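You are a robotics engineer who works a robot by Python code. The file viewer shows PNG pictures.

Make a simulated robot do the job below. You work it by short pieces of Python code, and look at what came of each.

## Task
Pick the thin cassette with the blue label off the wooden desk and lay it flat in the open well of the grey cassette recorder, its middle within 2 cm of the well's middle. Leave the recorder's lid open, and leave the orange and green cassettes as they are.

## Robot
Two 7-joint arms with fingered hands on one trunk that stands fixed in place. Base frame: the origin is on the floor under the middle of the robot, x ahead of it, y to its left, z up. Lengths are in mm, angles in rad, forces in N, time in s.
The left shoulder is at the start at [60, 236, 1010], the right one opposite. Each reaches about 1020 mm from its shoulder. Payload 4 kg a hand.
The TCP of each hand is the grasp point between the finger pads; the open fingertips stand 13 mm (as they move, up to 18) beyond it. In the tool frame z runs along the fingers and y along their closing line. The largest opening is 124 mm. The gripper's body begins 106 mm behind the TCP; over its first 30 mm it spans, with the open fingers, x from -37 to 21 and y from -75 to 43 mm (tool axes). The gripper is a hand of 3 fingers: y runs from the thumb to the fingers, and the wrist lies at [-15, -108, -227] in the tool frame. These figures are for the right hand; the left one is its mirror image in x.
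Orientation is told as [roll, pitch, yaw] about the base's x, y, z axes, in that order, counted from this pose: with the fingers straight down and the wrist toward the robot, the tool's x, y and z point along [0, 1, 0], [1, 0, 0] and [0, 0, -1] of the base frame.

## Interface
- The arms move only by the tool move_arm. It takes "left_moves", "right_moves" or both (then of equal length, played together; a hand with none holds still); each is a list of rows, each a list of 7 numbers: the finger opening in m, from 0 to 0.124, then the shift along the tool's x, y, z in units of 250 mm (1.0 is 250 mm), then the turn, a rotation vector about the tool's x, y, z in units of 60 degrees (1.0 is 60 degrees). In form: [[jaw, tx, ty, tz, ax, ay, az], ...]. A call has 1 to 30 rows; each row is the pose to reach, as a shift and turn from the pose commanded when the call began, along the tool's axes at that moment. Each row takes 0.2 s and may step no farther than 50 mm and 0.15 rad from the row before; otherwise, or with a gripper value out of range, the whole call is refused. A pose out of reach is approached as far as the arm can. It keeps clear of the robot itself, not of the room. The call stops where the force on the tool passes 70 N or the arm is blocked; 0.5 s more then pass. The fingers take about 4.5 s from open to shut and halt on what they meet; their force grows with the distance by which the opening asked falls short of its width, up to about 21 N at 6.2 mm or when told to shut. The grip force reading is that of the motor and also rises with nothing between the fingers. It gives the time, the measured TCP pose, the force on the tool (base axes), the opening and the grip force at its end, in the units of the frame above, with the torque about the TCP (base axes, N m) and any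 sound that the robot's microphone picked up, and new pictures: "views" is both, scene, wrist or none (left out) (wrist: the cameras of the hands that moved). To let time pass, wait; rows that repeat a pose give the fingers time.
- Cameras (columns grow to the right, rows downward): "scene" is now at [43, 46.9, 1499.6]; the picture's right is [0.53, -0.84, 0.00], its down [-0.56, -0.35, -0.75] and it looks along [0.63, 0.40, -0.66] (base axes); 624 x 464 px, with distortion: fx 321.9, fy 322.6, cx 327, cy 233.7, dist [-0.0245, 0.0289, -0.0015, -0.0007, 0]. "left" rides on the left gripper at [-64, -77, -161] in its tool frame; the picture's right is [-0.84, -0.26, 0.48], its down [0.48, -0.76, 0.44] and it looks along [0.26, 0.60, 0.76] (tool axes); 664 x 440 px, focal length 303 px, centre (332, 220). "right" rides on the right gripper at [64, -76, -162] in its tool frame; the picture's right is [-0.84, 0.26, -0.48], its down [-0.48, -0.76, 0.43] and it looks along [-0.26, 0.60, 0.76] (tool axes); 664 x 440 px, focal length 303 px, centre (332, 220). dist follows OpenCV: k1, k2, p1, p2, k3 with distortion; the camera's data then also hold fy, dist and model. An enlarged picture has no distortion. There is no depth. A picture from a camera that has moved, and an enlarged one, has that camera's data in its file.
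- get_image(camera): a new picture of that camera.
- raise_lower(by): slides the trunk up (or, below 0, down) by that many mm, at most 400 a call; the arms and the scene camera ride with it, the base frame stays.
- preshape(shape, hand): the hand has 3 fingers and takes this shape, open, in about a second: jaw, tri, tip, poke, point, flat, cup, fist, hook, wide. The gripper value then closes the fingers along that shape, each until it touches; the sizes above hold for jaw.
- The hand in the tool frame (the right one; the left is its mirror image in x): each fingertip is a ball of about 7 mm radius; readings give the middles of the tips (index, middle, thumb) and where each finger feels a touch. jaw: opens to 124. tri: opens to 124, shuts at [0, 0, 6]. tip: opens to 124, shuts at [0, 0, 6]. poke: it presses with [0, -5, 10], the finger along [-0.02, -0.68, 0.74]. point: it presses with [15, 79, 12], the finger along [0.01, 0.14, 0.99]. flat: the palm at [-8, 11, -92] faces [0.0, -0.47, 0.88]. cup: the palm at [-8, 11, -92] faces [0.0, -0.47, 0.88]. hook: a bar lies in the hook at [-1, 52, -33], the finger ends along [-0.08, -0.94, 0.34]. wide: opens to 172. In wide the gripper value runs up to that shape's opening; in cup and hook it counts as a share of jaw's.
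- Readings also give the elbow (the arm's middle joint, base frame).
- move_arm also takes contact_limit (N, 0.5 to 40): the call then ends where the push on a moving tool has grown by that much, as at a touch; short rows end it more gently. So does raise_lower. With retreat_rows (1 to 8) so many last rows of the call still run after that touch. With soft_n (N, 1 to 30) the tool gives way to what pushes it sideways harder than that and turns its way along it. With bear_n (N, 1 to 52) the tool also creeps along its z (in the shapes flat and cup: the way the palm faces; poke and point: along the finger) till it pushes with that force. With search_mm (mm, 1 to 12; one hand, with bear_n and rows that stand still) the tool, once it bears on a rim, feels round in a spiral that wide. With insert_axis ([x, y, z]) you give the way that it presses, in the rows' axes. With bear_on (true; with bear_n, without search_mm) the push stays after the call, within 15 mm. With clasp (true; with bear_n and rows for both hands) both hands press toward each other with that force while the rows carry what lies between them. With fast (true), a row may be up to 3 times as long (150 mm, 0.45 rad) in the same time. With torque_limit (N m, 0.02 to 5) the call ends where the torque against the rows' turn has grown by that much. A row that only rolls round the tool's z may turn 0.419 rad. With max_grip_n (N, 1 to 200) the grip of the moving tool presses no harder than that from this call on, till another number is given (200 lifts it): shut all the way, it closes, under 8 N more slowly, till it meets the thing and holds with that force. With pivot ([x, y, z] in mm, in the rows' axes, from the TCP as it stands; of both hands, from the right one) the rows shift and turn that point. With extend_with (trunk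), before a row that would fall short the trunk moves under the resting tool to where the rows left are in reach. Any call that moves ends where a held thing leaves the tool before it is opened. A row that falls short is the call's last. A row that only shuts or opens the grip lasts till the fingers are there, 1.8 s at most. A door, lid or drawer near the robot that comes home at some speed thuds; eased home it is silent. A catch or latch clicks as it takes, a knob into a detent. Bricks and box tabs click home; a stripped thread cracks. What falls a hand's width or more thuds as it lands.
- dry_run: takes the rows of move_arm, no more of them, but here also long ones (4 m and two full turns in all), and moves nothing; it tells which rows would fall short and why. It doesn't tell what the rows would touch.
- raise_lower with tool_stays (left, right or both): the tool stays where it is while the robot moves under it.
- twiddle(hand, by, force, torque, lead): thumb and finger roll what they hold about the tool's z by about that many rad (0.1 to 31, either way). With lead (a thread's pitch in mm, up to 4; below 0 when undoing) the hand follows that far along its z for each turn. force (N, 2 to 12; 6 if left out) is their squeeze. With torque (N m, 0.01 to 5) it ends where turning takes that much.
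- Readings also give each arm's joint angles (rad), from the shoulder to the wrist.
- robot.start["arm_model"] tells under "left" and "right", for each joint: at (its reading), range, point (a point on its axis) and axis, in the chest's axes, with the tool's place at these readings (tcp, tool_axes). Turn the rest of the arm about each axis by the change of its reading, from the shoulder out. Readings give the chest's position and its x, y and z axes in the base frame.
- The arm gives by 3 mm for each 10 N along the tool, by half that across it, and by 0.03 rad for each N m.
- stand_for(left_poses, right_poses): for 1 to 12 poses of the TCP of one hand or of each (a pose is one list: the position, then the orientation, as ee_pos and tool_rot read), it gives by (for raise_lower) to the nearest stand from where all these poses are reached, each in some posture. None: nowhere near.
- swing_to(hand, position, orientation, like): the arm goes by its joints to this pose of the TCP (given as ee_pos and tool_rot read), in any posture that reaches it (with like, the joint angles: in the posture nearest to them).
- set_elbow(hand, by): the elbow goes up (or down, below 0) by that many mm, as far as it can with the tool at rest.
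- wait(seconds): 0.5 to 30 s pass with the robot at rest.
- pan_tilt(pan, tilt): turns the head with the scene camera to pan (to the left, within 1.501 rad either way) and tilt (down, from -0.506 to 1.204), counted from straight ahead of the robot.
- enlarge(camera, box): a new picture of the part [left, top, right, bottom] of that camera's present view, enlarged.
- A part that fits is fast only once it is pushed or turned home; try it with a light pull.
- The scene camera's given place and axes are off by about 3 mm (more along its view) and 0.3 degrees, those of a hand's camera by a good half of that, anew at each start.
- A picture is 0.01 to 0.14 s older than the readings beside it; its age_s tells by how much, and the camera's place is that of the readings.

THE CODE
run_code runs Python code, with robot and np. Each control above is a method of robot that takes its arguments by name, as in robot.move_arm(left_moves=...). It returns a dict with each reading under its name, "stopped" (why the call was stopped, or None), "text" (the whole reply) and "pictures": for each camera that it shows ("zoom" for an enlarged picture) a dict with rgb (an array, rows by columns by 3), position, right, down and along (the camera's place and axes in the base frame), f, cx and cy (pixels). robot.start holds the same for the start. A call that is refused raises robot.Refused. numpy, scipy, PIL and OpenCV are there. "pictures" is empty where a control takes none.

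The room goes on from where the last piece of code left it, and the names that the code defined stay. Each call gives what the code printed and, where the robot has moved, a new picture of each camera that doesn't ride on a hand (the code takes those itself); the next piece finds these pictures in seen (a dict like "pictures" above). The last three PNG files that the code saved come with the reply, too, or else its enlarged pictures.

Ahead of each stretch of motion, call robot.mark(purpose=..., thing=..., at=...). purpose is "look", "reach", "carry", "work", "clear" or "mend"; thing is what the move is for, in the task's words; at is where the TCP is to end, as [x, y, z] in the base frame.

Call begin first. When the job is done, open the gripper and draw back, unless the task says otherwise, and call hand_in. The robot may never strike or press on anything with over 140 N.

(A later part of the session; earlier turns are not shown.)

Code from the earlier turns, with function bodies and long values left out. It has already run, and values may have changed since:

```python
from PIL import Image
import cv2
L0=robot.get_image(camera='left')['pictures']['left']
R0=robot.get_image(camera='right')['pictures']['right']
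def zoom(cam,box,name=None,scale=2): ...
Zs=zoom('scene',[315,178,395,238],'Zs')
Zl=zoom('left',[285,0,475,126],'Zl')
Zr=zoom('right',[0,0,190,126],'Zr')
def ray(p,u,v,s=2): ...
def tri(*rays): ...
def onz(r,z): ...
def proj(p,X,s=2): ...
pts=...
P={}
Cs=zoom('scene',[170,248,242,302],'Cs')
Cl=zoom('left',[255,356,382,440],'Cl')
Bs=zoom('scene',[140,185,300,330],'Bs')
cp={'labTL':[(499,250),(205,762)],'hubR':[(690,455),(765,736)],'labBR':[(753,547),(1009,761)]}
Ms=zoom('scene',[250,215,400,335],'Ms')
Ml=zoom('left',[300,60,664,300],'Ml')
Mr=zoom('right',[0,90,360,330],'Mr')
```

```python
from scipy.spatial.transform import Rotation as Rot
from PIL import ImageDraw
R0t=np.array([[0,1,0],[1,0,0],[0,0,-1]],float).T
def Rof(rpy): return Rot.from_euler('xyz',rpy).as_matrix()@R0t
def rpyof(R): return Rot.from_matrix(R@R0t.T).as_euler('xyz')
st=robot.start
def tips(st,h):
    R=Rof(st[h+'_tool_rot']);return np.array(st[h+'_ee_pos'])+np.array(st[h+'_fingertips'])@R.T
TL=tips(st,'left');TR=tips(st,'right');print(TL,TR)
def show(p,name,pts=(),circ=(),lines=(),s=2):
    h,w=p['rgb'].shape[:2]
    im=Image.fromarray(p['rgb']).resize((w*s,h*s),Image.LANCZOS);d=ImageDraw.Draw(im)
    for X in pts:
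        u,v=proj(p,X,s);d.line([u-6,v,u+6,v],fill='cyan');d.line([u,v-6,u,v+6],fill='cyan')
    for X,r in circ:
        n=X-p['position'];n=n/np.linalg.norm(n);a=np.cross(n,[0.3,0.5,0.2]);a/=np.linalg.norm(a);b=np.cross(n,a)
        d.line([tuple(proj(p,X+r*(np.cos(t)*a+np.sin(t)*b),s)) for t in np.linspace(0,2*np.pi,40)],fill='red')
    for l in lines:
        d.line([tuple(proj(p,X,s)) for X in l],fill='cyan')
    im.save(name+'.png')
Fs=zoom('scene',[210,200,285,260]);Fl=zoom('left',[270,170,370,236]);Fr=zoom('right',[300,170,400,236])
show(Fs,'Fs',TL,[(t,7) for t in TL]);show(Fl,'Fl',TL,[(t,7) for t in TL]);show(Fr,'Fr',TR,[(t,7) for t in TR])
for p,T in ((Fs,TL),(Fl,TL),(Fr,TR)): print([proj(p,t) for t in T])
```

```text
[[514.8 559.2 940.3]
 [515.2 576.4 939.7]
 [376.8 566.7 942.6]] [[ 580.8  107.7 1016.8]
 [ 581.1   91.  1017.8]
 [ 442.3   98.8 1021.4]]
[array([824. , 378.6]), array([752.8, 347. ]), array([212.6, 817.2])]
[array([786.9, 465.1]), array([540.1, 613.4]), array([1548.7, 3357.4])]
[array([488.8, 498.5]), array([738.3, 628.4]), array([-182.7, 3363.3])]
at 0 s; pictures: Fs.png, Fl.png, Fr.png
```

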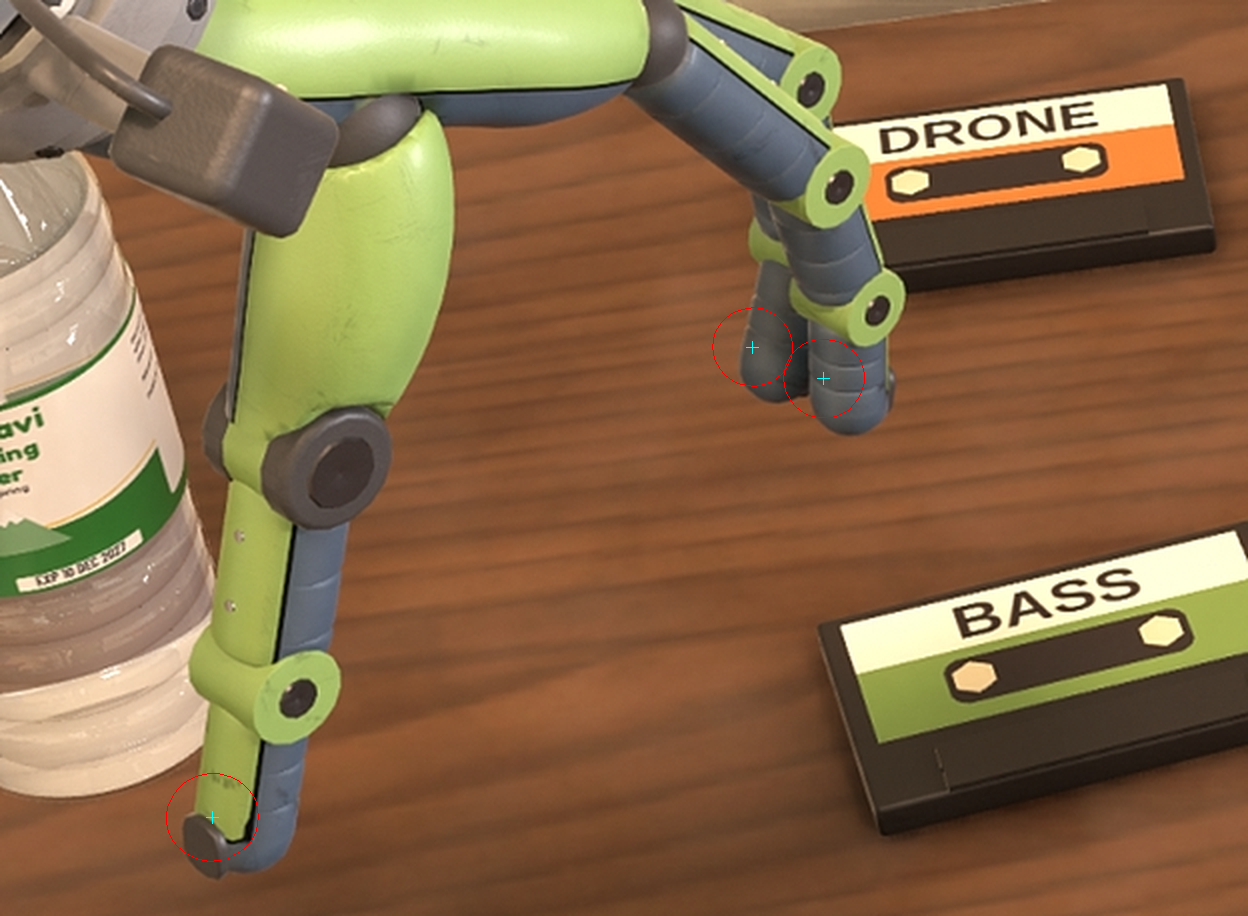

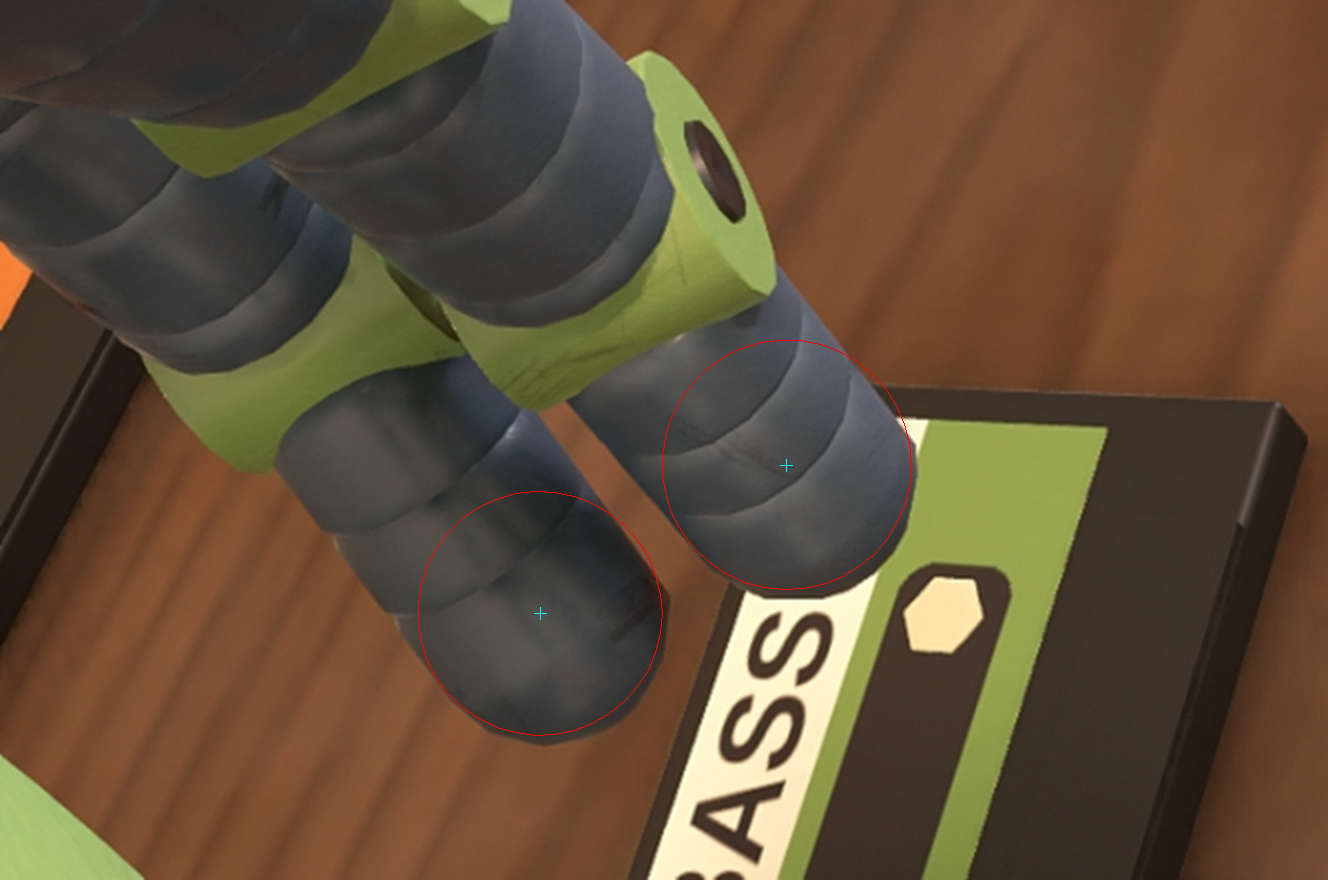

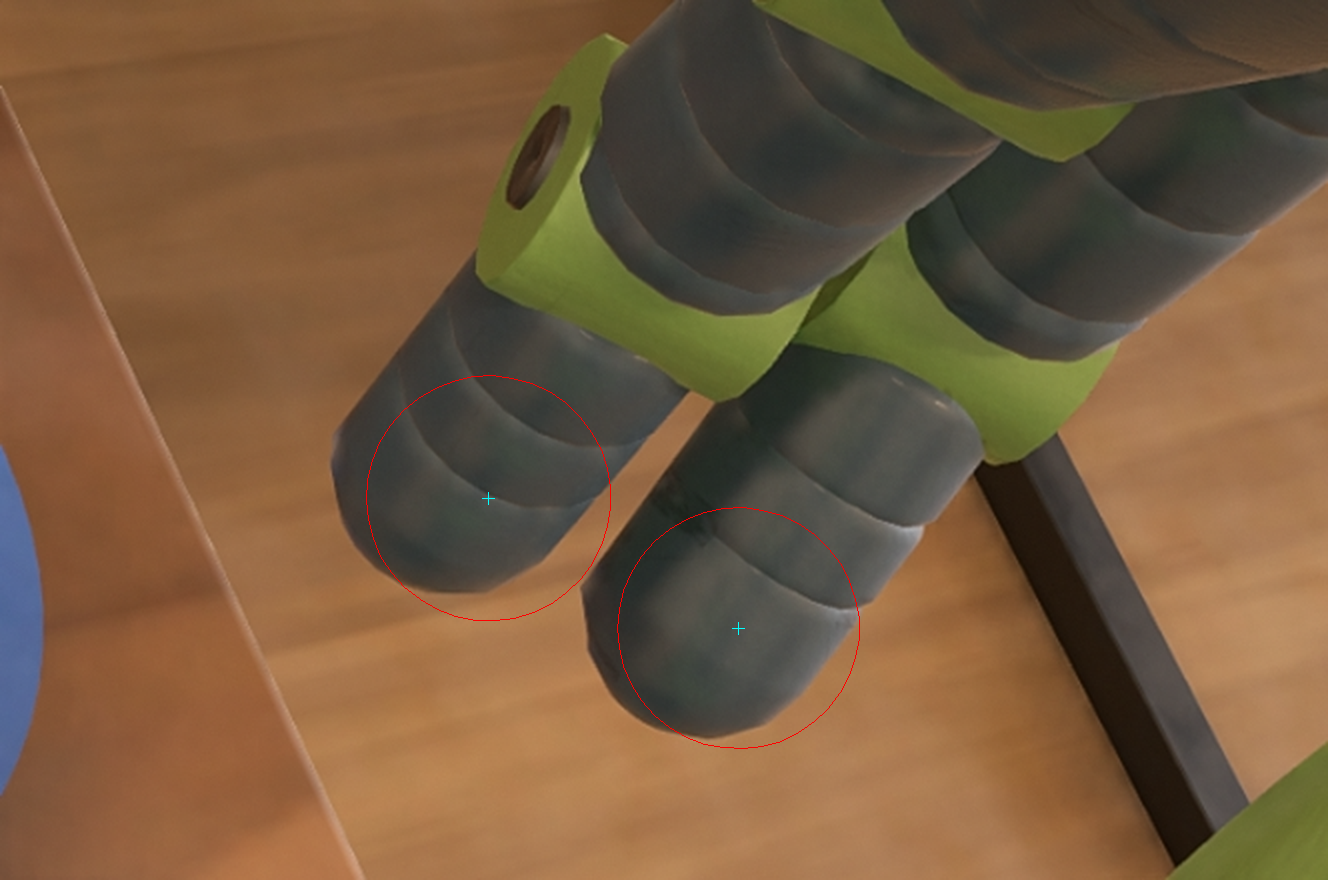

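```python
from scipy.optimize import least_squares
obs={}
for k,v in pts.items():
    obs[k]=[(c,p,uv) for c,p,uv in zip('slr',(Zs,Zl,Zr),v) if uv]
for k,v in cp.items(): obs[k]=[('s',Cs,v[0]),('l',Cl,v[1])]
obs['pencil']=[('s',Ms,(765,457)),('l',Ml,(794,256)),('r',Mr,(272,334))]
obs['panelBL']=[('s',Ms,(684,234)),('l',Zl,(1097,760)),('r',Zr,(241,693))]
obs['panelBR']=[('s',Ms,(1192,155)),('r',Mr,(826,56))]
obs['ghubL']=[('s',Fs,(974,678)),('l',Ml,(118,670))]
obs['ghubR']=[('s',Fs,(1162,630)),('l',Fl,(943,615))]
obs['glabBL']=[('s',Fs,(880,742)),('l',Ml,(129,734))]
obs['eraser']=[('s',Ms,(804,809)),('r',Mr,(261,824))]
obs['Nbl']=[('s',Ms,(233,534)),('l',Ml,(597,833))]
known=[('s',Fs,(851,394),TL[0]),('s',Fs,(780,362),TL[1]),('s',Fs,(247,828),TL[2]),('l',Fl,(789,472),TL[0]),('l',Fl,(543,620),TL[1]),('r',Fr,(456,470),TR[0]),('r',Fr,(705,615),TR[1])]
def corr(p,c):
    # c: 6 values in camera axes
    A=np.array([p['right'],p['down'],p['along']]).T
    A2=A@Rot.from_rotvec(c[3:]).as_matrix()
    q=dict(p);q['position']=p['position']+A@c[:3];q['right'],q['down'],q['along']=A2.T
    return q
def solve(obs,known,extra=None):
    keys=list(obs)
    X0=np.array([tri(*[ray(p,*uv) for c,p,uv in obs[k]])[0] for k in keys])
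    def unpack(x):
        C={c:x[6*i:6*i+6]*np.array([1,1,1,1e-3,1e-3,1e-3]) for i,c in enumerate('slr')}
        return C,dict(zip(keys,x[18:].reshape(-1,3)))
    def res(x):
        C,X=unpack(x);r=[]
        for c,sc in zip('slr',(1,.6,.6)):
            r+=list(C[c]/(sc*np.array([2.5,2.5,4,.004,.004,.004])))
        for k in keys:
            for c,p,uv in obs[k]:
                o,d=ray(corr(p,C[c]),*uv);r+=list(np.cross(X[k]-o,d)/0.4)
        for c,p,uv,Y in known:
            o,d=ray(corr(p,C[c]),*uv);r+=list(np.cross(Y-o,d)/0.8)
        z=[X[k][2] for k in ('labTL','hubR','labBR','ghubL','ghubR','glabBL')];r+=list((z-np.mean(z))/0.5)
        z=[X[k][2] for k in ('panelTL','panelBL','panelBR','dispTL','grille0')];r+=list((z-np.mean(z))/0.5)
        if extra: r+=extra(X)
        return np.array(r)
    s=least_squares(res,np.r_[np.zeros(18),X0.ravel()],loss='soft_l1')
    print('cost',s.cost,s.x[:18].reshape(3,6))
    return unpack(s.x)
C,X=solve(obs,known)
for k in X: print(k,X[k],tri(*[ray(corr(p,C[c]),*uv) for c,p,uv in obs[k]])[1])
```

```text
cost 14.020661734795398 [[ 0.5  0.2 -2.8  3.1 -5.4  0.8]
 [-0.2  0.  -1.6  0.8  1.5 -0.2]
 [ 1.2  0.8  2.9 -0.5  2.8  0.6]]
panelTL [708.7 469.8 820.4] [0.2 0.1 0.1]
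well_FL_top [724.6 465.3 818.5] [0.3 0.2 0.2]
floor_BR [869.4 434.7 808.9] [0.6 0.3 0.5]
grille0 [880.3 423.4 820.2] [0.1 0.  0.1]
dispTL [810.2 355.  820.3] [0.2 0.2 0. ]
knobtop [725.  393.5 843.1] [0.1 0.  0.1]
latch_tip_back [812.7 383.9 828.9] [0.1 0.2 0.2]
latch_tip_front [805.8 377.4 828.1] [0.1 0.  0.1]
lid_BR [874.8 435.2 825.2] [0.2 0.  0.2]
lid_TL [800.  543.6 912.3] [0.2 0.2]
lid_BL [783.9 527.4 825. ] [0.1 0.1]
rec_BL [774.4 549.1 819.9] [0.1 0.1]
backledge_R [869.3 435.3 819.8] [1.1 0.8 0.4]
labTL [412.7 764.2 770.5] [0.1 0.1]
hubR [396.7 695.4 770.5] [0. 0.]
labBR [387.7 669.5 770.5] [0. 0.]
pencil [616.4 356.1 765.7] [0.2 0.1 0.1]
panelBL [659.5 421.  820.5] [0.1 0.  0.1]
panelBR [814.3 266.6 820.4] [0. 0.]
ghubL [598.8 628.  770.5] [0.2 0.2]
ghubR [632.5 602.8 770.6] [0.1 0.1]
glabBL [571.9 631.7 770.6] [0.2 0.2]
eraser [481.2 261.3 770.1] [0.1 0.1]
Nbl [468.6 504.6 773.4] [0.3 0.3]
at 0 s; pictures: none, as the robot has not moved
```

```python
cs=lambda p:corr(p,C['s']);cl=lambda p:corr(p,C['l']);cr=lambda p:corr(p,C['r'])
zc=770.3
cc=np.array([onz(ray(cs(Cs),*uv),zc) for uv in [(494,235),(930,390),(710,641),(258,470)]])
print(cc,cc.mean(0),[np.linalg.norm(cc[i]-cc[(i+1)%4]) for i in range(4)])
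lab=np.array([onz(ray(cs(Cs),*uv),770.5) for uv in [(499,250),(894,391),(753,547),(351,399)]])
print(lab,[np.linalg.norm(lab[i]-lab[(i+1)%4]) for i in range(4)])
for a,b in ((cc[0],cc[1]),(cc[3],cc[2]),(lab[0],lab[1]),(lab[3],lab[2])):
    d=a-b;print(np.degrees(np.arctan2(d[1],d[0])))
d=X['panelBL']-X['panelBR'];print('rec',np.degrees(np.arctan2(d[1],d[0])),np.linalg.norm(d))
eL=d/np.linalg.norm(d);eL[2]=0;eB=np.array([eL[1],-eL[0],0])
O=onz(ray(cs(Zs),269,790),820.2)
def rc(P_): return np.array([(P_-O)@eL,(P_-O)@eB,P_[2]])
for k in X: print(k,rc(X[k]))
print('FL',rc(onz(ray(cl(Zl),737,718),820.2)),rc(onz(ray(cr(Zr),281,359),820.2)))
print('front edge',rc(onz(ray(cl(Zl),925,312),820.2)),rc(onz(ray(cr(Zr),1080,441),820.2)),rc(onz(ray(cs(Zs),830,708),820.2)))
print('right edge',rc(onz(ray(cl(Zl),622,315),820.2)),rc(onz(ray(cl(Zl),900,263),820.2)))
print('left edge',rc(onz(ray(cl(Zl),420,729),820.2)),rc(onz(ray(cs(Zs),203,595),820.2)))
print('back floor',rc(onz(ray(cl(Zl),456,726),808.5)),rc(onz(ray(cr(Zr),222,85),808.5)),rc(onz(ray(cs(Zs),207,596),808.5)))
print('rec base', tri(ray(cs(Ms),672,340),ray(cl(Ml),548,308),ray(cr(Mr),140,164)))
# mug
for z in (850,855,860):
    rim=np.array([onz(ray(cs(Bs),*uv),z) for uv in [(299,692),(330,630),(430,587),(505,640),(490,690),(380,742),(320,727)]])
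    A=np.c_[2*rim[:,:2],np.ones(len(rim))];s=np.linalg.lstsq(A,(rim[:,:2]**2).sum(1),rcond=None)[0];print(z,s[:2],np.sqrt(s[2]+s[0]**2+s[1]**2))
def circfit(rim):
    A=np.c_[2*rim[:,:2],np.ones(len(rim))];s=np.linalg.lstsq(A,(rim[:,:2]**2).sum(1),rcond=None)[0];return s[:2],np.sqrt(s[2]+s[0]**2+s[1]**2)
print('mug base',circfit(np.array([onz(ray(cs(Bs),*uv),763) for uv in [(385,848),(410,866),(450,870),(500,852),(540,815),(552,785)]])))
print('bottle base',circfit(np.array([onz(ray(cs(Bs),*uv),763) for uv in [(522,400),(545,418),(575,423),(605,417),(625,405)]])))
```

```text
[[414.9 768.1 770.3]
 [430.8 670.8 770.3]
 [369.  659.8 770.3]
 [353.1 757.9 770.3]] [391.9 714.2 770.3] [np.float64(98.61356180423992), np.float64(62.761434960676226), np.float64(99.34116615933075), np.float64(62.72077213335557)]
[[412.7 764.1 770.5]
 [427.  676.  770.5]
 [387.7 669.5 770.5]
 [373.2 757.4 770.5]] [np.float64(89.30736870590222), np.float64(39.86996279189431), np.float64(89.06267781652228), np.float64(40.08836840834597)]
99.24694150979981
99.22724491040199
99.21950193616088
99.359218421462
rec 135.05803763818608 218.60505484441265
panelTL [ 13.7  -5.8 820.4]
well_FL_top [ -0.7   2.3 818.5]
floor_BR [-124.8   82.9  808.9]
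grille0 [-140.4   82.6  820.2]
dispTL [-139.2  -15.4  820.3]
knobtop [-51.7 -48.2 843.1]
latch_tip_back [-120.5    6.9  828.9]
latch_tip_front [-120.3   -2.6  828.1]
lid_BR [-128.3   87.   825.2]
lid_TL [  1.2 110.9 912.3]
lid_BL [  1.2  88.1 825. ]
rec_BL [ 23.3  96.7 819.9]
backledge_R [-124.3   83.3  819.8]
labTL [431.2  -6.5 770.5]
hubR [393.9 -66.5 770.5]
labBR [382.  -91.1 770.5]
pencil [  -1.2 -151.5  765.7]
panelBL [ 14.1 -75.  820.5]
panelBR [-204.5  -75.   820.4]
ghubL [203.3  28.6 770.5]
ghubR [161.6  34.5 770.6]
glabBL [224.9  12.2 770.6]
eraser [  27.5 -314.1  770.1]
Nbl [ 208.2 -150.8  773.4]
FL [  0.7   1.1 820.2] [ -0.9   0.5 820.2]
front edge [-108.2    1.   820.2] [-124.8    0.2  820.2] [-125.2   -0.2  820.2]
right edge [-124.2   82.4  820.2] [-125.    12.8  820.2]
left edge [ -0.1  80.  820.2] [ -0.9  68.8 820.2]
back floor [-11.9  82.2 808.5] [ -1.9  83.1 808.5] [ -5.   82.7 808.5]
rec base (array([653.4, 424.5, 762.2]), array([1.7, 0.6, 1.4]))
850 [288.3 638.6] 40.179988077773324
855 [286.4 634.1] 39.871540437331674
860 [284.5 629.5] 39.563092796897664
mug base (array([285.8, 635.1]), np.float64(36.54671676673044))
bottle base (array([499.3, 792.5]), np.float64(32.910537617358095))
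at 0 s; pictures: none, as the robot has not moved
```

```python
def vert(p,top,uv):
    o,d=ray(p,*uv);x,e=tri((o,d),(top,np.array([0,0,1.])));return x[2],e
print(vert(cs(Cs),cc[3],(269,498)),vert(cs(Cs),cc[1],(937,418)),vert(cs(Cs),cc[2],(717,670)))
g=onz(ray(cl(Fl),1280,401),770.5);print(vert(cl(Fl),g,(1308,442)))
g=onz(ray(cs(Fs),872,806),770.5);print(vert(cs(Fs),g,(880,837)))
cc0=cc.mean(0);yawC=np.radians(99.25-180);yawW=np.arctan2(-eL[1],-eL[0])
def W(l,b,z): 
    q=O+l*eL+b*eB;q[2]=z;return q
print(W(-62.3,41.5,808.5),np.degrees(yawW))
def rows_from(p0,R0,poses):
    return [[float(j/1000)]+list(map(float,R0.T@(np.array(p)-p0)/250))+list(map(float,Rot.from_matrix(R0.T@R).as_rotvec()/(np.pi/3))) for p,R,j in poses]
p0=np.array(st['left_ee_pos']);Rs=Rof(st['left_tool_rot'])
RC=Rof([0,0,yawC]);RW=Rof([0,0,yawW])
tilt=lambda R,a:R@Rot.from_rotvec([a,0,0]).as_matrix()
poses=[([cc0[0],cc0[1],830],RC,112),([cc0[0],cc0[1],775],RC,112),([cc0[0],cc0[1],850],RC,112),([520,540,890],Rof([0,0,-1.1]),112),(W(-62,43,880),RW,112),(W(-70,43,825),tilt(RW,-0.12),112),(W(-54,43,825),tilt(RW,0.12),112)]
print(robot.dry_run(left_moves=rows_from(p0,Rs,poses))['text'])
print(robot.stand_for(left_poses=[list(map(float,p))+list(map(float,rpyof(R))) for p,R,j in poses])['text'])
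```

```text
(np.float64(762.9255457616247), array([0.1, 0.1])) (np.float64(762.941313860003), array([0.2, 0.2])) (np.float64(762.865863347921), array([0.3, 0.3]))
(np.float64(761.9646945352807), array([0.2, 0.2]))
(np.float64(761.1379865899308), array([0.2, 0.2]))
[795.9 449.5 808.5] -44.941962361813914
every row is in reach
left fingertips at the last pose, as now bent (base frame): [[832.0, 402.0, 814.0], [844.0, 415.0, 814.0], [741.0, 505.0, 833.0]]
by: None
at 0 s; pictures: scene
```

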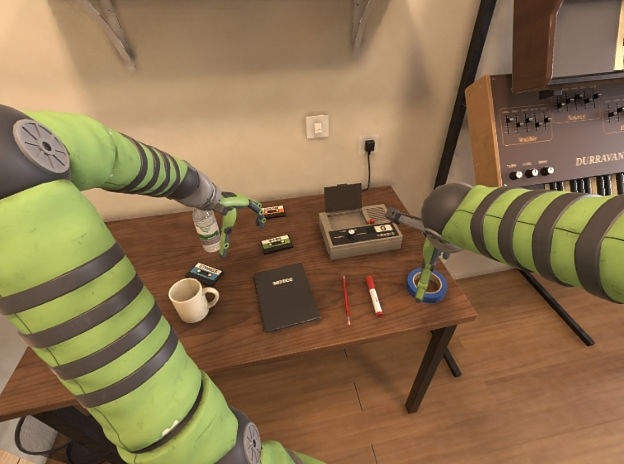

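```python
for p,R,j in poses:
    print(np.array(p),robot.stand_for(left_poses=[list(map(float,p))+list(map(float,rpyof(R)))])['text'])
am=st['arm_model']['left']
def fk(q,st_=st):
    pts_=np.array(am['point'],float);ax=np.array(am['axis'],float)
    Rr=np.eye(3);t=np.zeros(3);out=[]
    for i in range(7):
        out.append(Rr@pts_[i]+t)
        Ri=Rot.from_rotvec(ax[i]/np.linalg.norm(ax[i])*(q[i]-am['at'][i])).as_matrix()
        t=t+Rr@(pts_[i]-Ri@pts_[i]);Rr=Rr@Ri
    A=np.array(st_['chest axes']).T;c=np.array(st_['chest position'])
    return c+A@(Rr@np.array(am['tcp'])+t),A@Rr@np.array(am['tool_axes']).T,c+np.array(out)@A.T
rng=np.array(am['range'])
def ik(p,R,q0):
    def r(q):
        a,b,_=fk(q);return np.r_[a-p,300*Rot.from_matrix(b@R.T).as_rotvec(),3*(q-q0)]
    s=least_squares(r,q0,bounds=(rng[:,0],rng[:,1]));return s.x,np.linalg.norm(s.fun[:6])
q=np.array(am['at'])
for p,R,j in poses:
    q,e=ik(np.array(p),R,q);J=fk(q)[2];print([round(a,2) for a in q.tolist()],round(e,1),J[3],J[5],J[6])
```

```text
[391.9 714.2 830. ] by: 0.0
[391.9 714.2 775. ] by: 0.0
[391.9 714.2 850. ] by: 0.0
[520 540 890] by: 0.0
[796.8 450.8 880. ] by: None
[802.4 445.2 825. ] by: 0.0
[791.1 456.5 825. ] by: None
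[1.07, 0.61, 0.08, 1.22, 0.19, 1.51, -2.45] 0.1 [ 187.9  551.6 1215.9] [ 389.6  822.7 1056.7] [ 396.3  781.1 1000.8]
[1.08, 0.69, 0.08, 1.22, 0.19, 1.43, -2.49] 0.0 [ 195.5  564.4 1189. ] [ 389.6  822.8 1001.7] [396.3 781.2 945.8]
[1.07, 0.59, 0.09, 1.21, 0.19, 1.54, -2.44] 0.0 [ 185.3  547.1 1224.2] [ 389.6  822.8 1076.7] [ 396.3  781.2 1020.8]
[0.8, 0.41, 0.15, 1.57, 0.33, 1.11, -1.95] 0.0 [ 198.3  479.9 1292.6] [ 484.7  642.8 1116.7] [ 503.8  605.2 1060.8]
[0.37, 0.94, 0.03, 0.76, 0.28, 1.08, -1.31] 0.1 [ 380.6  419.6 1158.7] [ 731.2  537.5 1106.7] [ 761.   507.7 1050.7]
[0.46, 0.97, 0.13, 0.86, 0.37, 0.94, -1.46] 0.0 [ 375.1  443.1 1137.9] [ 718.4  550.5 1037.2] [752.7 516.2 986.7]
[0.34, 1.02, -0.04, 0.73, 0.22, 1.07, -1.28] 0.0 [ 397.1  408.5 1133.5] [ 745.4  523.5 1063. ] [ 770.2  498.6 1002.4]
at 0 s; pictures: scene
```

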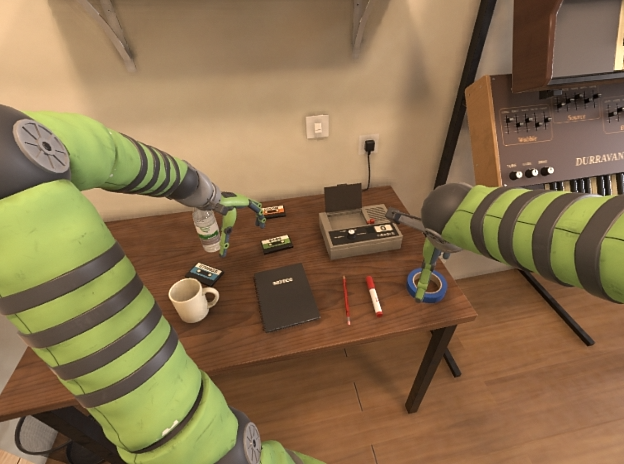

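```python
ss=lambda t:t*t*(3-2*t)
def slerp(Ra,Rb,t): return Ra@Rot.from_rotvec(t*Rot.from_matrix(Ra.T@Rb).as_rotvec()).as_matrix()
cmd={'p':p0.copy(),'R':Rs.copy()}
def go(poses,**kw):
    r=robot.move_arm(left_moves=rows_from(cmd['p'],cmd['R'],poses),**kw)
    if r['stopped']: cmd['p']=np.array(r['left_ee_pos']);cmd['R']=Rof(r['left_tool_rot'])
    else: cmd['p']=np.array(poses[-1][0],float);cmd['R']=poses[-1][1]
    print('\n'.join(l for l in r['text'].split('\n') if not l.startswith('right')));print('stopped',r['stopped'],'cmd',cmd['p'],rpyof(cmd['R']).round(3).tolist())
    return r
ph=np.array([cc0[0],cc0[1],812.])
robot.mark(purpose='reach',thing='cassette with the blue label',at=[float(cc0[0]),float(cc0[1]),776.])
N=16;ps=[]
for i in range(1,N+1):
    t=ss(i/N);p=p0+(ph-p0)*t;p[2]=p0[2]+(ph[2]-p0[2])*t**1.8
    ps.append((p,slerp(Rs,RC,t),112))
r=go(ps,views='wrist')
L1=r['pictures']['left'];T=tips(r,'left')
show(cl(L1),'L1',T,[(t,7) for t in T],[list(cc)+[cc[0]]])
```

```text
time: 4.5
left_ee_pos: [390.7, 715.1, 812.1]
left_tool_rot: [-0.002, -0.003, -1.405]
left_contact_force: [0.5, -0.4, 0.2]
left_wrist_torque: [0.01, 0.0, 0.0]
left_gripper_width: 110.5
left_grip_force: 0.1
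left_shape: jaw
left_fingertips: [[-8.3, 62.8, 4.7], [8.7, 63.5, 4.7], [0.6, -63.8, 4.7]]
left_joint angles: [0.99, 0.621, -0.065, 1.243, 0.269, 1.485, -2.522]
left_elbow: [203.9, 547.3, 1216.8]
left joints allow a turn about the tool's z of: [1.222, -1.92]
trunk travel left (down, up): [-373.0, 217.0]
chest position: [1.8, 2.8, 1010.0]
chest axes: [[1.0, 0.0, -0.0014], [0.0, 1.0, -0.0019], [0.0014, 0.0019, 1.0]]
head pan, tilt: [0.564, 0.719]
stopped None cmd [391.9 714.2 812. ] [0.0, 0.0, -1.409]
at 4 s; pictures: scene, L1.png
```

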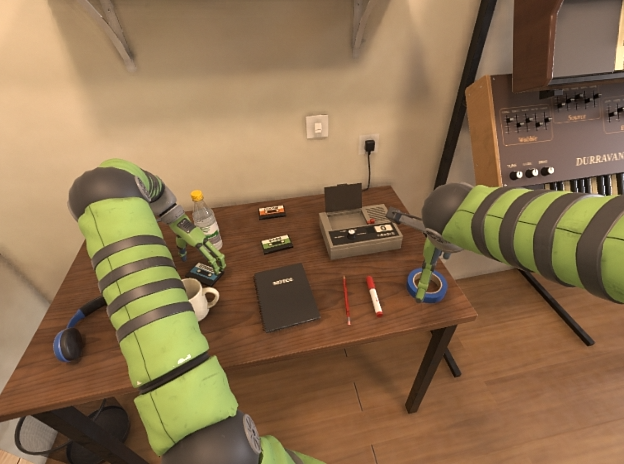

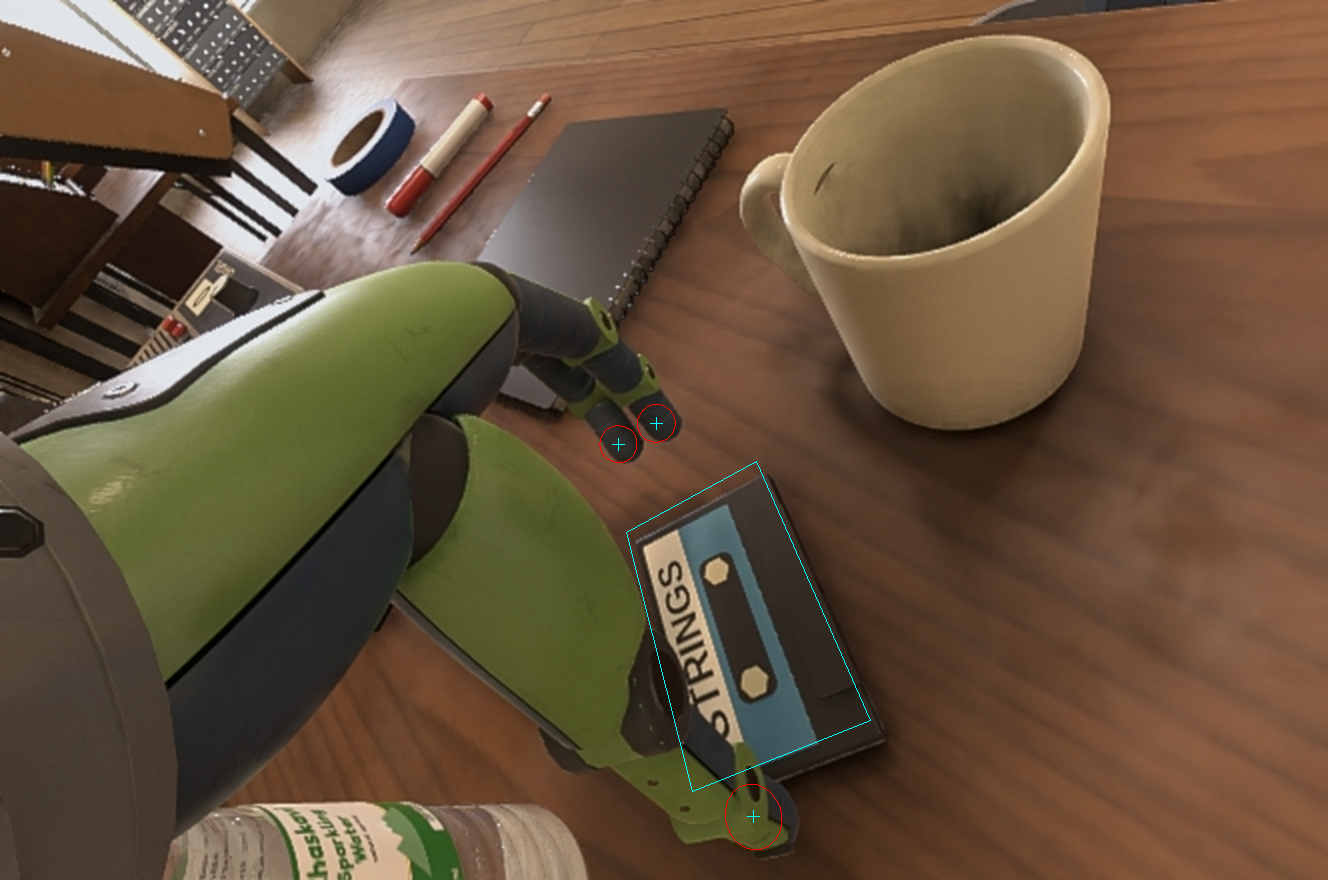

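```python
Cl2=zoom('left',[250,215,520,400])
Cs2=zoom('scene',[160,180,300,300])
Nl2=zoom('left',[140,20,400,190])
print({k:v for k,v in Cl2.items() if k!='rgb'},{k:v for k,v in L1.items() if k!='rgb'},{k:v for k,v in Cs2.items() if k!='rgb'})
show(cl(Cl2),'Cl2',list(X.values()),[(t,7) for t in T],[list(cc)+[cc[0]]])
show(cs(Cs2),'Cs2',list(X.values()),[(t,7) for t in T],[list(cc)+[cc[0]]])
show(cl(Nl2),'Nl2',list(X.values()))
```

```text
{'position': array([314.7, 780.3, 973.4]), 'right': array([-0.9,  0.1, -0.5]), 'down': array([ 0.4,  0.8, -0.4]), 'along': array([ 0.3, -0.5, -0.8]), 'f': 721.7, 'cx': 205.9, 'cy': 11.9, 'age_s': 0.022} {'position': array([314.7, 780.3, 973.4]), 'right': array([-0.9,  0.1, -0.5]), 'down': array([ 0.4,  0.8, -0.4]), 'along': array([ 0.3, -0.5, -0.8]), 'f': 303.4, 'cx': 332.0, 'cy': 220.0, 'age_s': 0.022} {'position': array([  43.3,   47.8, 1499.5]), 'right': array([ 0.5, -0.8,  0. ]), 'down': array([-0.6, -0.4, -0.8]), 'along': array([ 0.6,  0.4, -0.7]), 'f': 1227.1, 'cx': 683.0, 'cy': 204.4, 'age_s': 0.023}
at 4 s; pictures: Cl2.png, Cs2.png, Nl2.png
```

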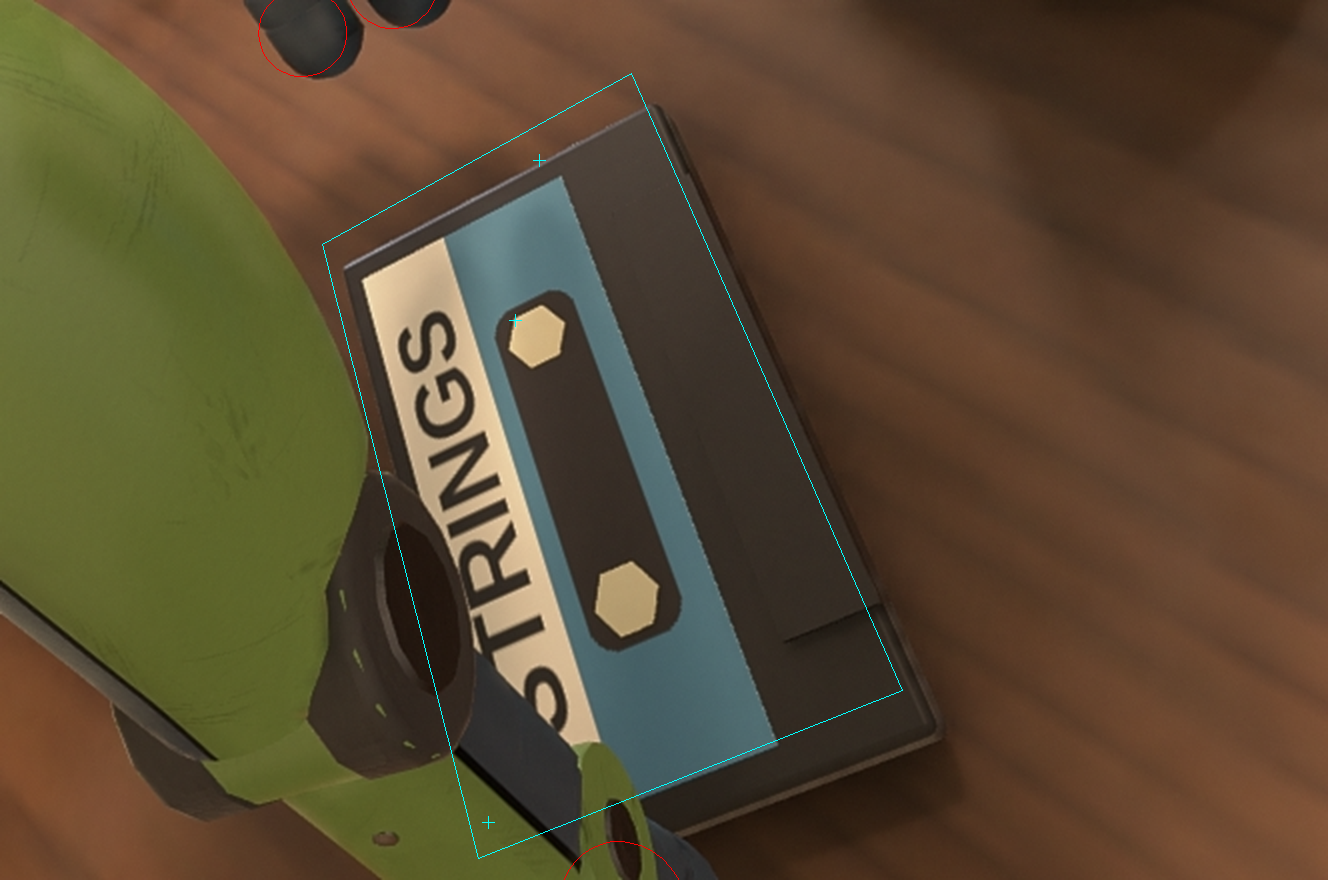

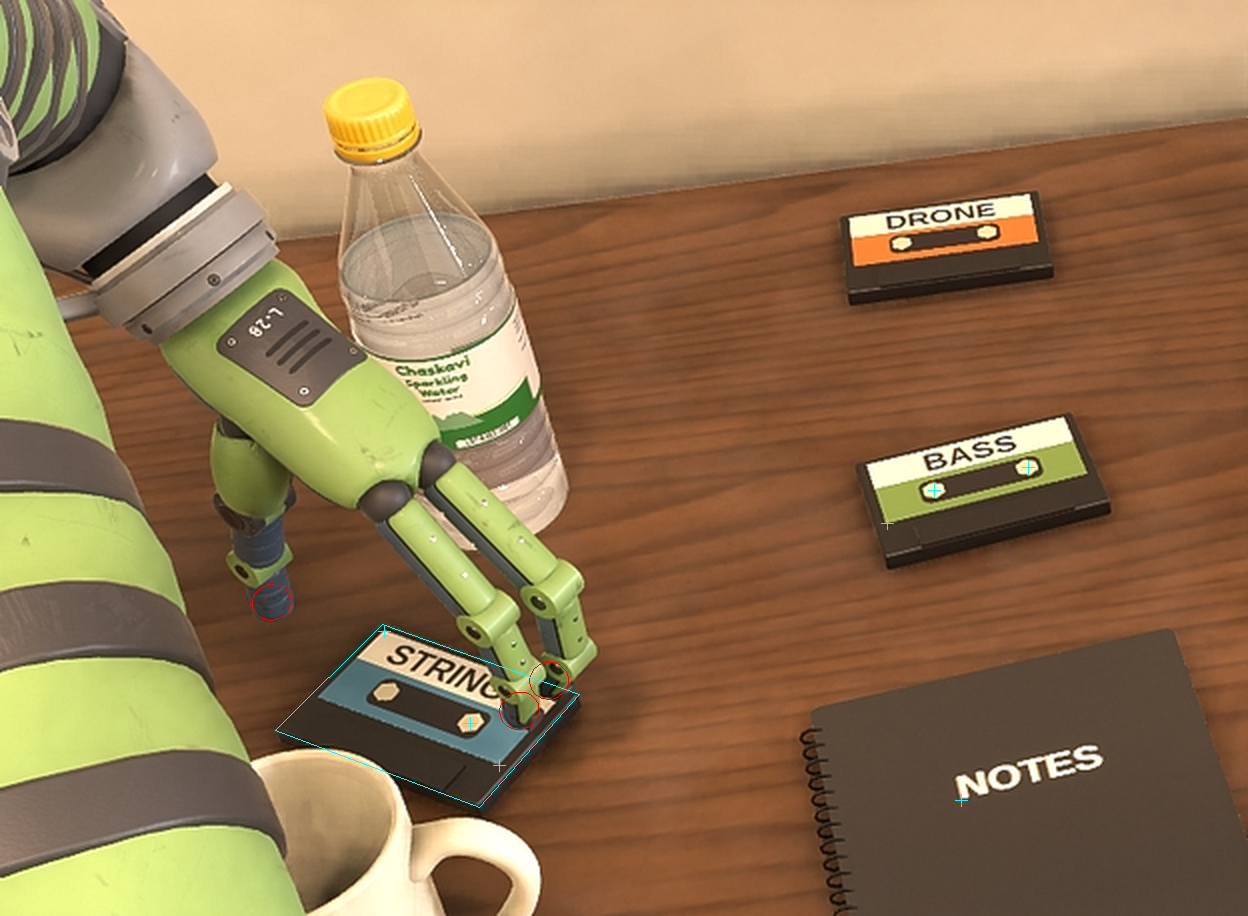

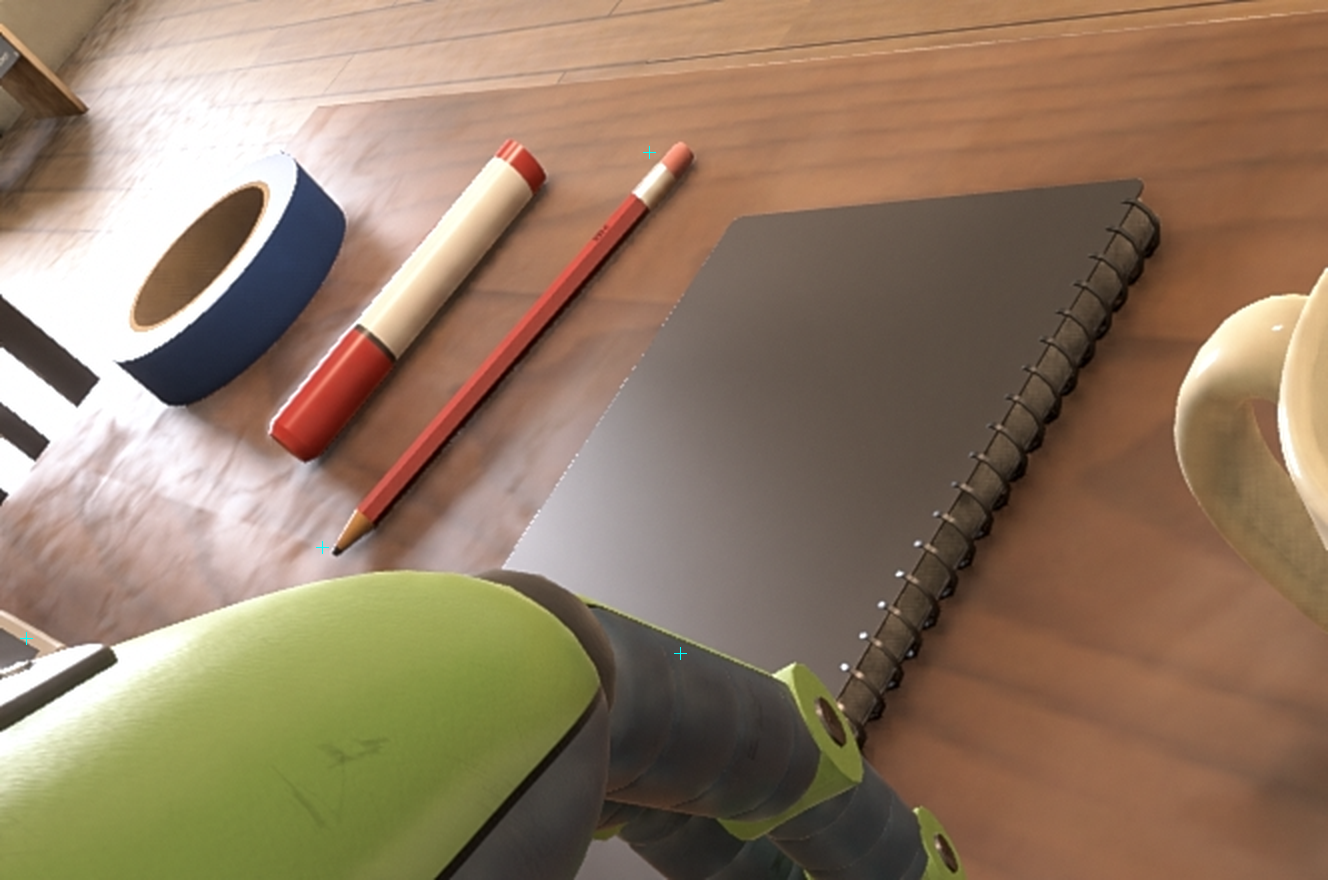

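```python
def camtool(p,r,h):
    R=Rof(r[h+'_tool_rot']);return R.T@(p['position']-np.array(r[h+'_ee_pos'])),R.T@np.array([p['right'],p['down'],p['along']]).T
mL=camtool(L1,r,'left');print(mL[0],mL[1].round(4).tolist());print(camtool(L0,st,'left')[0],camtool(L0,st,'left')[1].round(4).tolist())
mR=(np.array([64,-76,-162.]),camtool(R0,st,'right')[1])
def toolpose(p,m):
    A=np.array([p['right'],p['down'],p['along']]).T;R=A@m[1].T;return p['position']-R@m[0],R
def intool(p,m,x):
    t,R=toolpose(p,m);return t+R@np.array(x,float)
ob={k:[(c+'0',p,uv) for c,p,uv in v] for k,v in obs.items() if k not in('backledge_R','eraser')}
ob['hubR']+=[('l1',Cl2,(537,336)),('s1',Cs2,(471,722))]
ob['labBR']+=[('l1',Cl2,(561,176))]
ob['hubL']=[('s0',Cs,(503,386)),('l1',Cl2,(627,599)),('s1',Cs2,(385,691))]
ob['labTR']=[('s0',Cs,(894,391)),('l1',Cl2,(361,280))]
ob['labBL']=[('s0',Cs,(351,399)),('l1',Cl2,(778,744))]
ob['pencil']+=[('l1',Nl2,(334,555))]
ob['ghubL']+=[('s1',Cs2,(933,490))];ob['ghubR']+=[('s1',Cs2,(1028,467))]
r1=r
# known: (observing shot, picture, uv, owner shot, owner picture, mount, tool point)
kn=[('s0',Fs,(851,394),'l0',L0,mL,[-8,69,5]),('s0',Fs,(780,362),'l0',L0,mL,[9,69,5]),('s0',Fs,(247,828),'l0',L0,mL,[0,-69.3,2.2]),
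('l0',Fl,(789,472),'l0',L0,mL,[-8,69,5]),('l0',Fl,(543,620),'l0',L0,mL,[9,69,5]),('r0',Fr,(456,470),'r0',R0,mR,[8,69,5]),('r0',Fr,(705,615),'r0',R0,mR,[-9,69,5]),
('l1',Cl2,(319,34),'l1',L1,mL,[9,63.3,5]),('s1',Cs2,(272,601),'l1',L1,mL,[0.3,-63.8,4.5])]
flat=[('labTL','hubR','labBR','ghubL','ghubR','glabBL','hubL','labTR','labBL'),('panelTL','panelBL','panelBR','dispTL','grille0')]
U=np.array([1,1,1,1e-3,1e-3,1e-3])
def solve2(ob,kn):
    keys=list(ob);shots=sorted({s for v in ob.values() for s,_,_ in v})
    X0=np.array([tri(*[ray(p,*uv) for c,p,uv in ob[k]])[0] for k in keys]);n=18+6*len(shots)
    def unpack(x):
        C={c:x[6*i:6*i+6]*U for i,c in enumerate(list('slr')+shots)}
        return C,dict(zip(keys,x[n:].reshape(-1,3)))
    def res(x):
        C,X=unpack(x);r=[];cache={}
        def cam(s,p):
            if id(p) not in cache: cache[id(p)]=corr(p,C[s]+C[s[0]])
            return cache[id(p)]
        for c,sc in zip('slr',(1,.6,.6)): r+=list(C[c]/(sc*np.array([2.5,2.5,4,.004,.004,.004])))
        for s in shots: r+=list(C[s]/(np.array([1,1,1,.002,.002,.002])*(0.5 if s[0]=='s' else 1)))
        for k in keys:
            for s,p,uv in ob[k]:
                o,d=ray(cam(s,p),*uv);v=X[k]-o;r+=list((v-d*(v@d))/0.4)
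        for s,p,uv,s2,p2,m,x_ in kn:
            o,d=ray(cam(s,p),*uv);v=intool(corr(p2,C[s2]),m,x_)-o;r+=list((v-d*(v@d))/0.7)
        for f in flat:
            z=[X[k][2] for k in f];r+=list((z-np.mean(z))/0.5)
        return np.array(r)
    s=least_squares(res,np.r_[np.zeros(n),X0.ravel()],loss='soft_l1',max_nfev=25)
    print('cost',s.cost);[print(a,b) for a,b in zip(list('slr')+shots,s.x[:n].reshape(-1,6))]
    return unpack(s.x)
C2,X2=solve2(ob,kn)
cam=lambda s,p:corr(p,C2.get(s,0)*(len(s)>1)+C2[s[0]])
for k in X2: print(k,X2[k],tri(*[ray(cam(c,p),*uv) for c,p,uv in ob[k]])[1])
zc=X2['hubR'][2]-0.2
cc=np.array([onz(ray(cam('s0',Cs),*uv),zc) for uv in [(494,235),(930,390),(710,641),(258,470)]]);print(cc,cc.mean(0),[np.linalg.norm(cc[i]-cc[(i+1)%4]) for i in range(4)])
c3=np.array([onz(ray(cam('l1',Cl2),*uv),zc) for uv in [(342,266),(652,103),(937,731)]]);print(c3,(c3[0]+c3[2])/2,np.linalg.norm(np.diff(c3,axis=0),axis=1))
print('tool true',toolpose(corr(L1,C2['l1']),mL)[0])
print('bottle top',vert(cam('s1',Cs2),np.array([499,793,800.]),(368,98)))
```

```text
[ -64.5  -76.4 -161.4] [[-0.8373, 0.484, 0.2543], [-0.2579, -0.7599, 0.5967], [0.4821, 0.4341, 0.7611]]
[ -61.9  -75.8 -161.5] [[-0.8376, 0.483, 0.2551], [-0.2557, -0.7596, 0.5982], [0.4827, 0.4357, 0.7598]]
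cost 11.711669497866056
s [-0.2 -0.  -4.1  3.4 -5.1  0.6]
l [-2.5  0.3 -0.8  0.6  0.   0.1]
r [ 1.   0.1  2.6 -0.4  2.1  0.3]
l0 [ 0.6  0.3  0.1 -0.   1.4 -0.1]
l1 [-0.3  0.  -0.6  0.1 -0.6 -0.1]
r0 [-0.1 -0.2  0.3 -0.   0.8  0.2]
s0 [-0.  -0.  -0.   0.2 -0.2  0.4]
s1 [ 0.   0.  -0.  -0.   0.  -0.3]
panelTL [710.5 471.7 819.2] [0.2 0.2 0.1]
well_FL_top [726.5 467.1 817.3] [0.3 0.2 0.2]
floor_BR [871.8 436.5 807.6] [0.6 0.3 0.5]
grille0 [882.7 425.1 819. ] [0.  0.1 0.1]
dispTL [812.4 356.4 819. ] [0.3 0.3 0.1]
knobtop [726.8 395.1 841.9] [0.  0.1 0.1]
latch_tip_back [814.9 385.4 827.7] [0.1 0.2 0.2]
latch_tip_front [808.  378.9 826.9] [0.1 0.  0.1]
lid_BR [877.2 436.9 823.9] [0.1 0.1 0.2]
lid_TL [802.1 545.7 911.4] [0.1 0.1]
lid_BL [785.9 529.5 823.8] [0. 0.]
rec_BL [776.3 551.3 818.7] [0.1 0.1]
labTL [413.3 767.1 769.3] [0.1 0.1]
hubR [397.3 697.9 769.3] [0.2 0.1 0.1 0.3]
labBR [388.3 672.2 769.2] [0.  0.1 0. ]
pencil [617.8 357.5 764.1] [0.2 0.1 0.1 0.1]
panelBL [661.1 422.7 819.2] [0.1 0.  0.1]
panelBR [816.5 267.7 819.1] [0.1 0.1]
ghubL [600.  630.5 769.3] [0.1 0.2 0.2]
ghubR [633.9 605.  769.3] [0.3 0.1 0.2]
glabBL [573.1 634.1 769.3] [0.3 0.3]
Nbl [469.5 506.6 772.1] [0.3 0.3]
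hubL [390.5 739.4 769.4] [0.1 0.  0.1]
labTR [427.8 678.6 769.3] [0.1 0.1]
labBL [373.8 760.7 769.1] [0. 0.]
[[415.5 771.1 769.1]
 [431.4 673.4 769.1]
 [369.4 662.3 769.1]
 [353.4 760.7 769.1]] [392.4 716.9 769.1] [np.float64(98.98317472456483), np.float64(62.996101490360545), np.float64(99.7101586218087), np.float64(62.95725132213506)]
[[431.5 674.7 769.1]
 [370.2 664.9 769.1]
 [353.6 762.6 769.1]] [392.6 718.6 769.1] [62.1 99.1]
tool true [390.9 715.4 812.7]
bottle top (np.float64(973.8007094724916), array([0.8, 0.8]))
at 4 s; pictures: none, as the robot has not moved
```

```python
RG=tilt(RC,0.008)
pg=np.array([393.0,717.2,773.])
pa=cmd['p'].copy();ps=[]
zs=[807,802,797,792,787,782,778.5,776,774.6,773.7,773,772.3,771.6,771]
for i,z in enumerate(zs):
    t=min(1,(i+1)/5);p=pa+(pg-pa)*t;p[2]=z;ps.append((p,slerp(RC,RG,t),112))
robot.mark(purpose='reach',thing='cassette with the blue label',at=pg.tolist())
r=go(ps,contact_limit=2.5,views='wrist')
L2=r['pictures']['left'];T=tips(r,'left');print(T)
show(cam('l',L2),'L2',T,[(t,7) for t in T],[list(cc)+[cc[0]]])
Cs3=zoom('scene',[170,240,242,294],'Cs3')
```

```text
time: 6.7
left_ee_pos: [391.5, 716.1, 783.1]
left_tool_rot: [0.001, 0.005, -1.407]
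left_contact_force: [-0.3, -0.3, 0.2]
left_wrist_torque: [-0.01, 0.0, 0.0]
left_gripper_width: 110.6
left_grip_force: 0.1
left_shape: jaw
left_fingertips: [[-8.3, 62.8, 4.7], [8.7, 63.5, 4.7], [0.6, -63.8, 4.7]]
left_joint angles: [0.998, 0.667, -0.061, 1.241, 0.267, 1.436, -2.538]
left_elbow: [208.8, 553.9, 1202.0]
left joints allow a turn about the tool's z of: [1.222, -1.92]
trunk travel left (down, up): [-373.0, 217.0]
chest position: [1.8, 2.8, 1009.9]
chest axes: [[1.0, 0.0, -0.0015], [0.0, 1.0, -0.0019], [0.0015, 0.0019, 1.0]]
head pan, tilt: [0.564, 0.719]
stopped in row 9 (left hand): the force on the tool changed by as much as was asked; the commanded pose now lies on the row's line, as far along as the tool got
stopped stopped in row 9 (left hand): the force on the tool changed by as much as was asked; the commanded pose now lies on the row's line, as far along as the tool got cmd [391.5 716.1 783.1] [0.001, 0.005, -1.407]
[[393.6 652.8 778.1]
 [410.4 654.9 778.1]
 [381.7 779.2 778.7]]
at 7 s; pictures: scene, L2.png, Cs3.png
```

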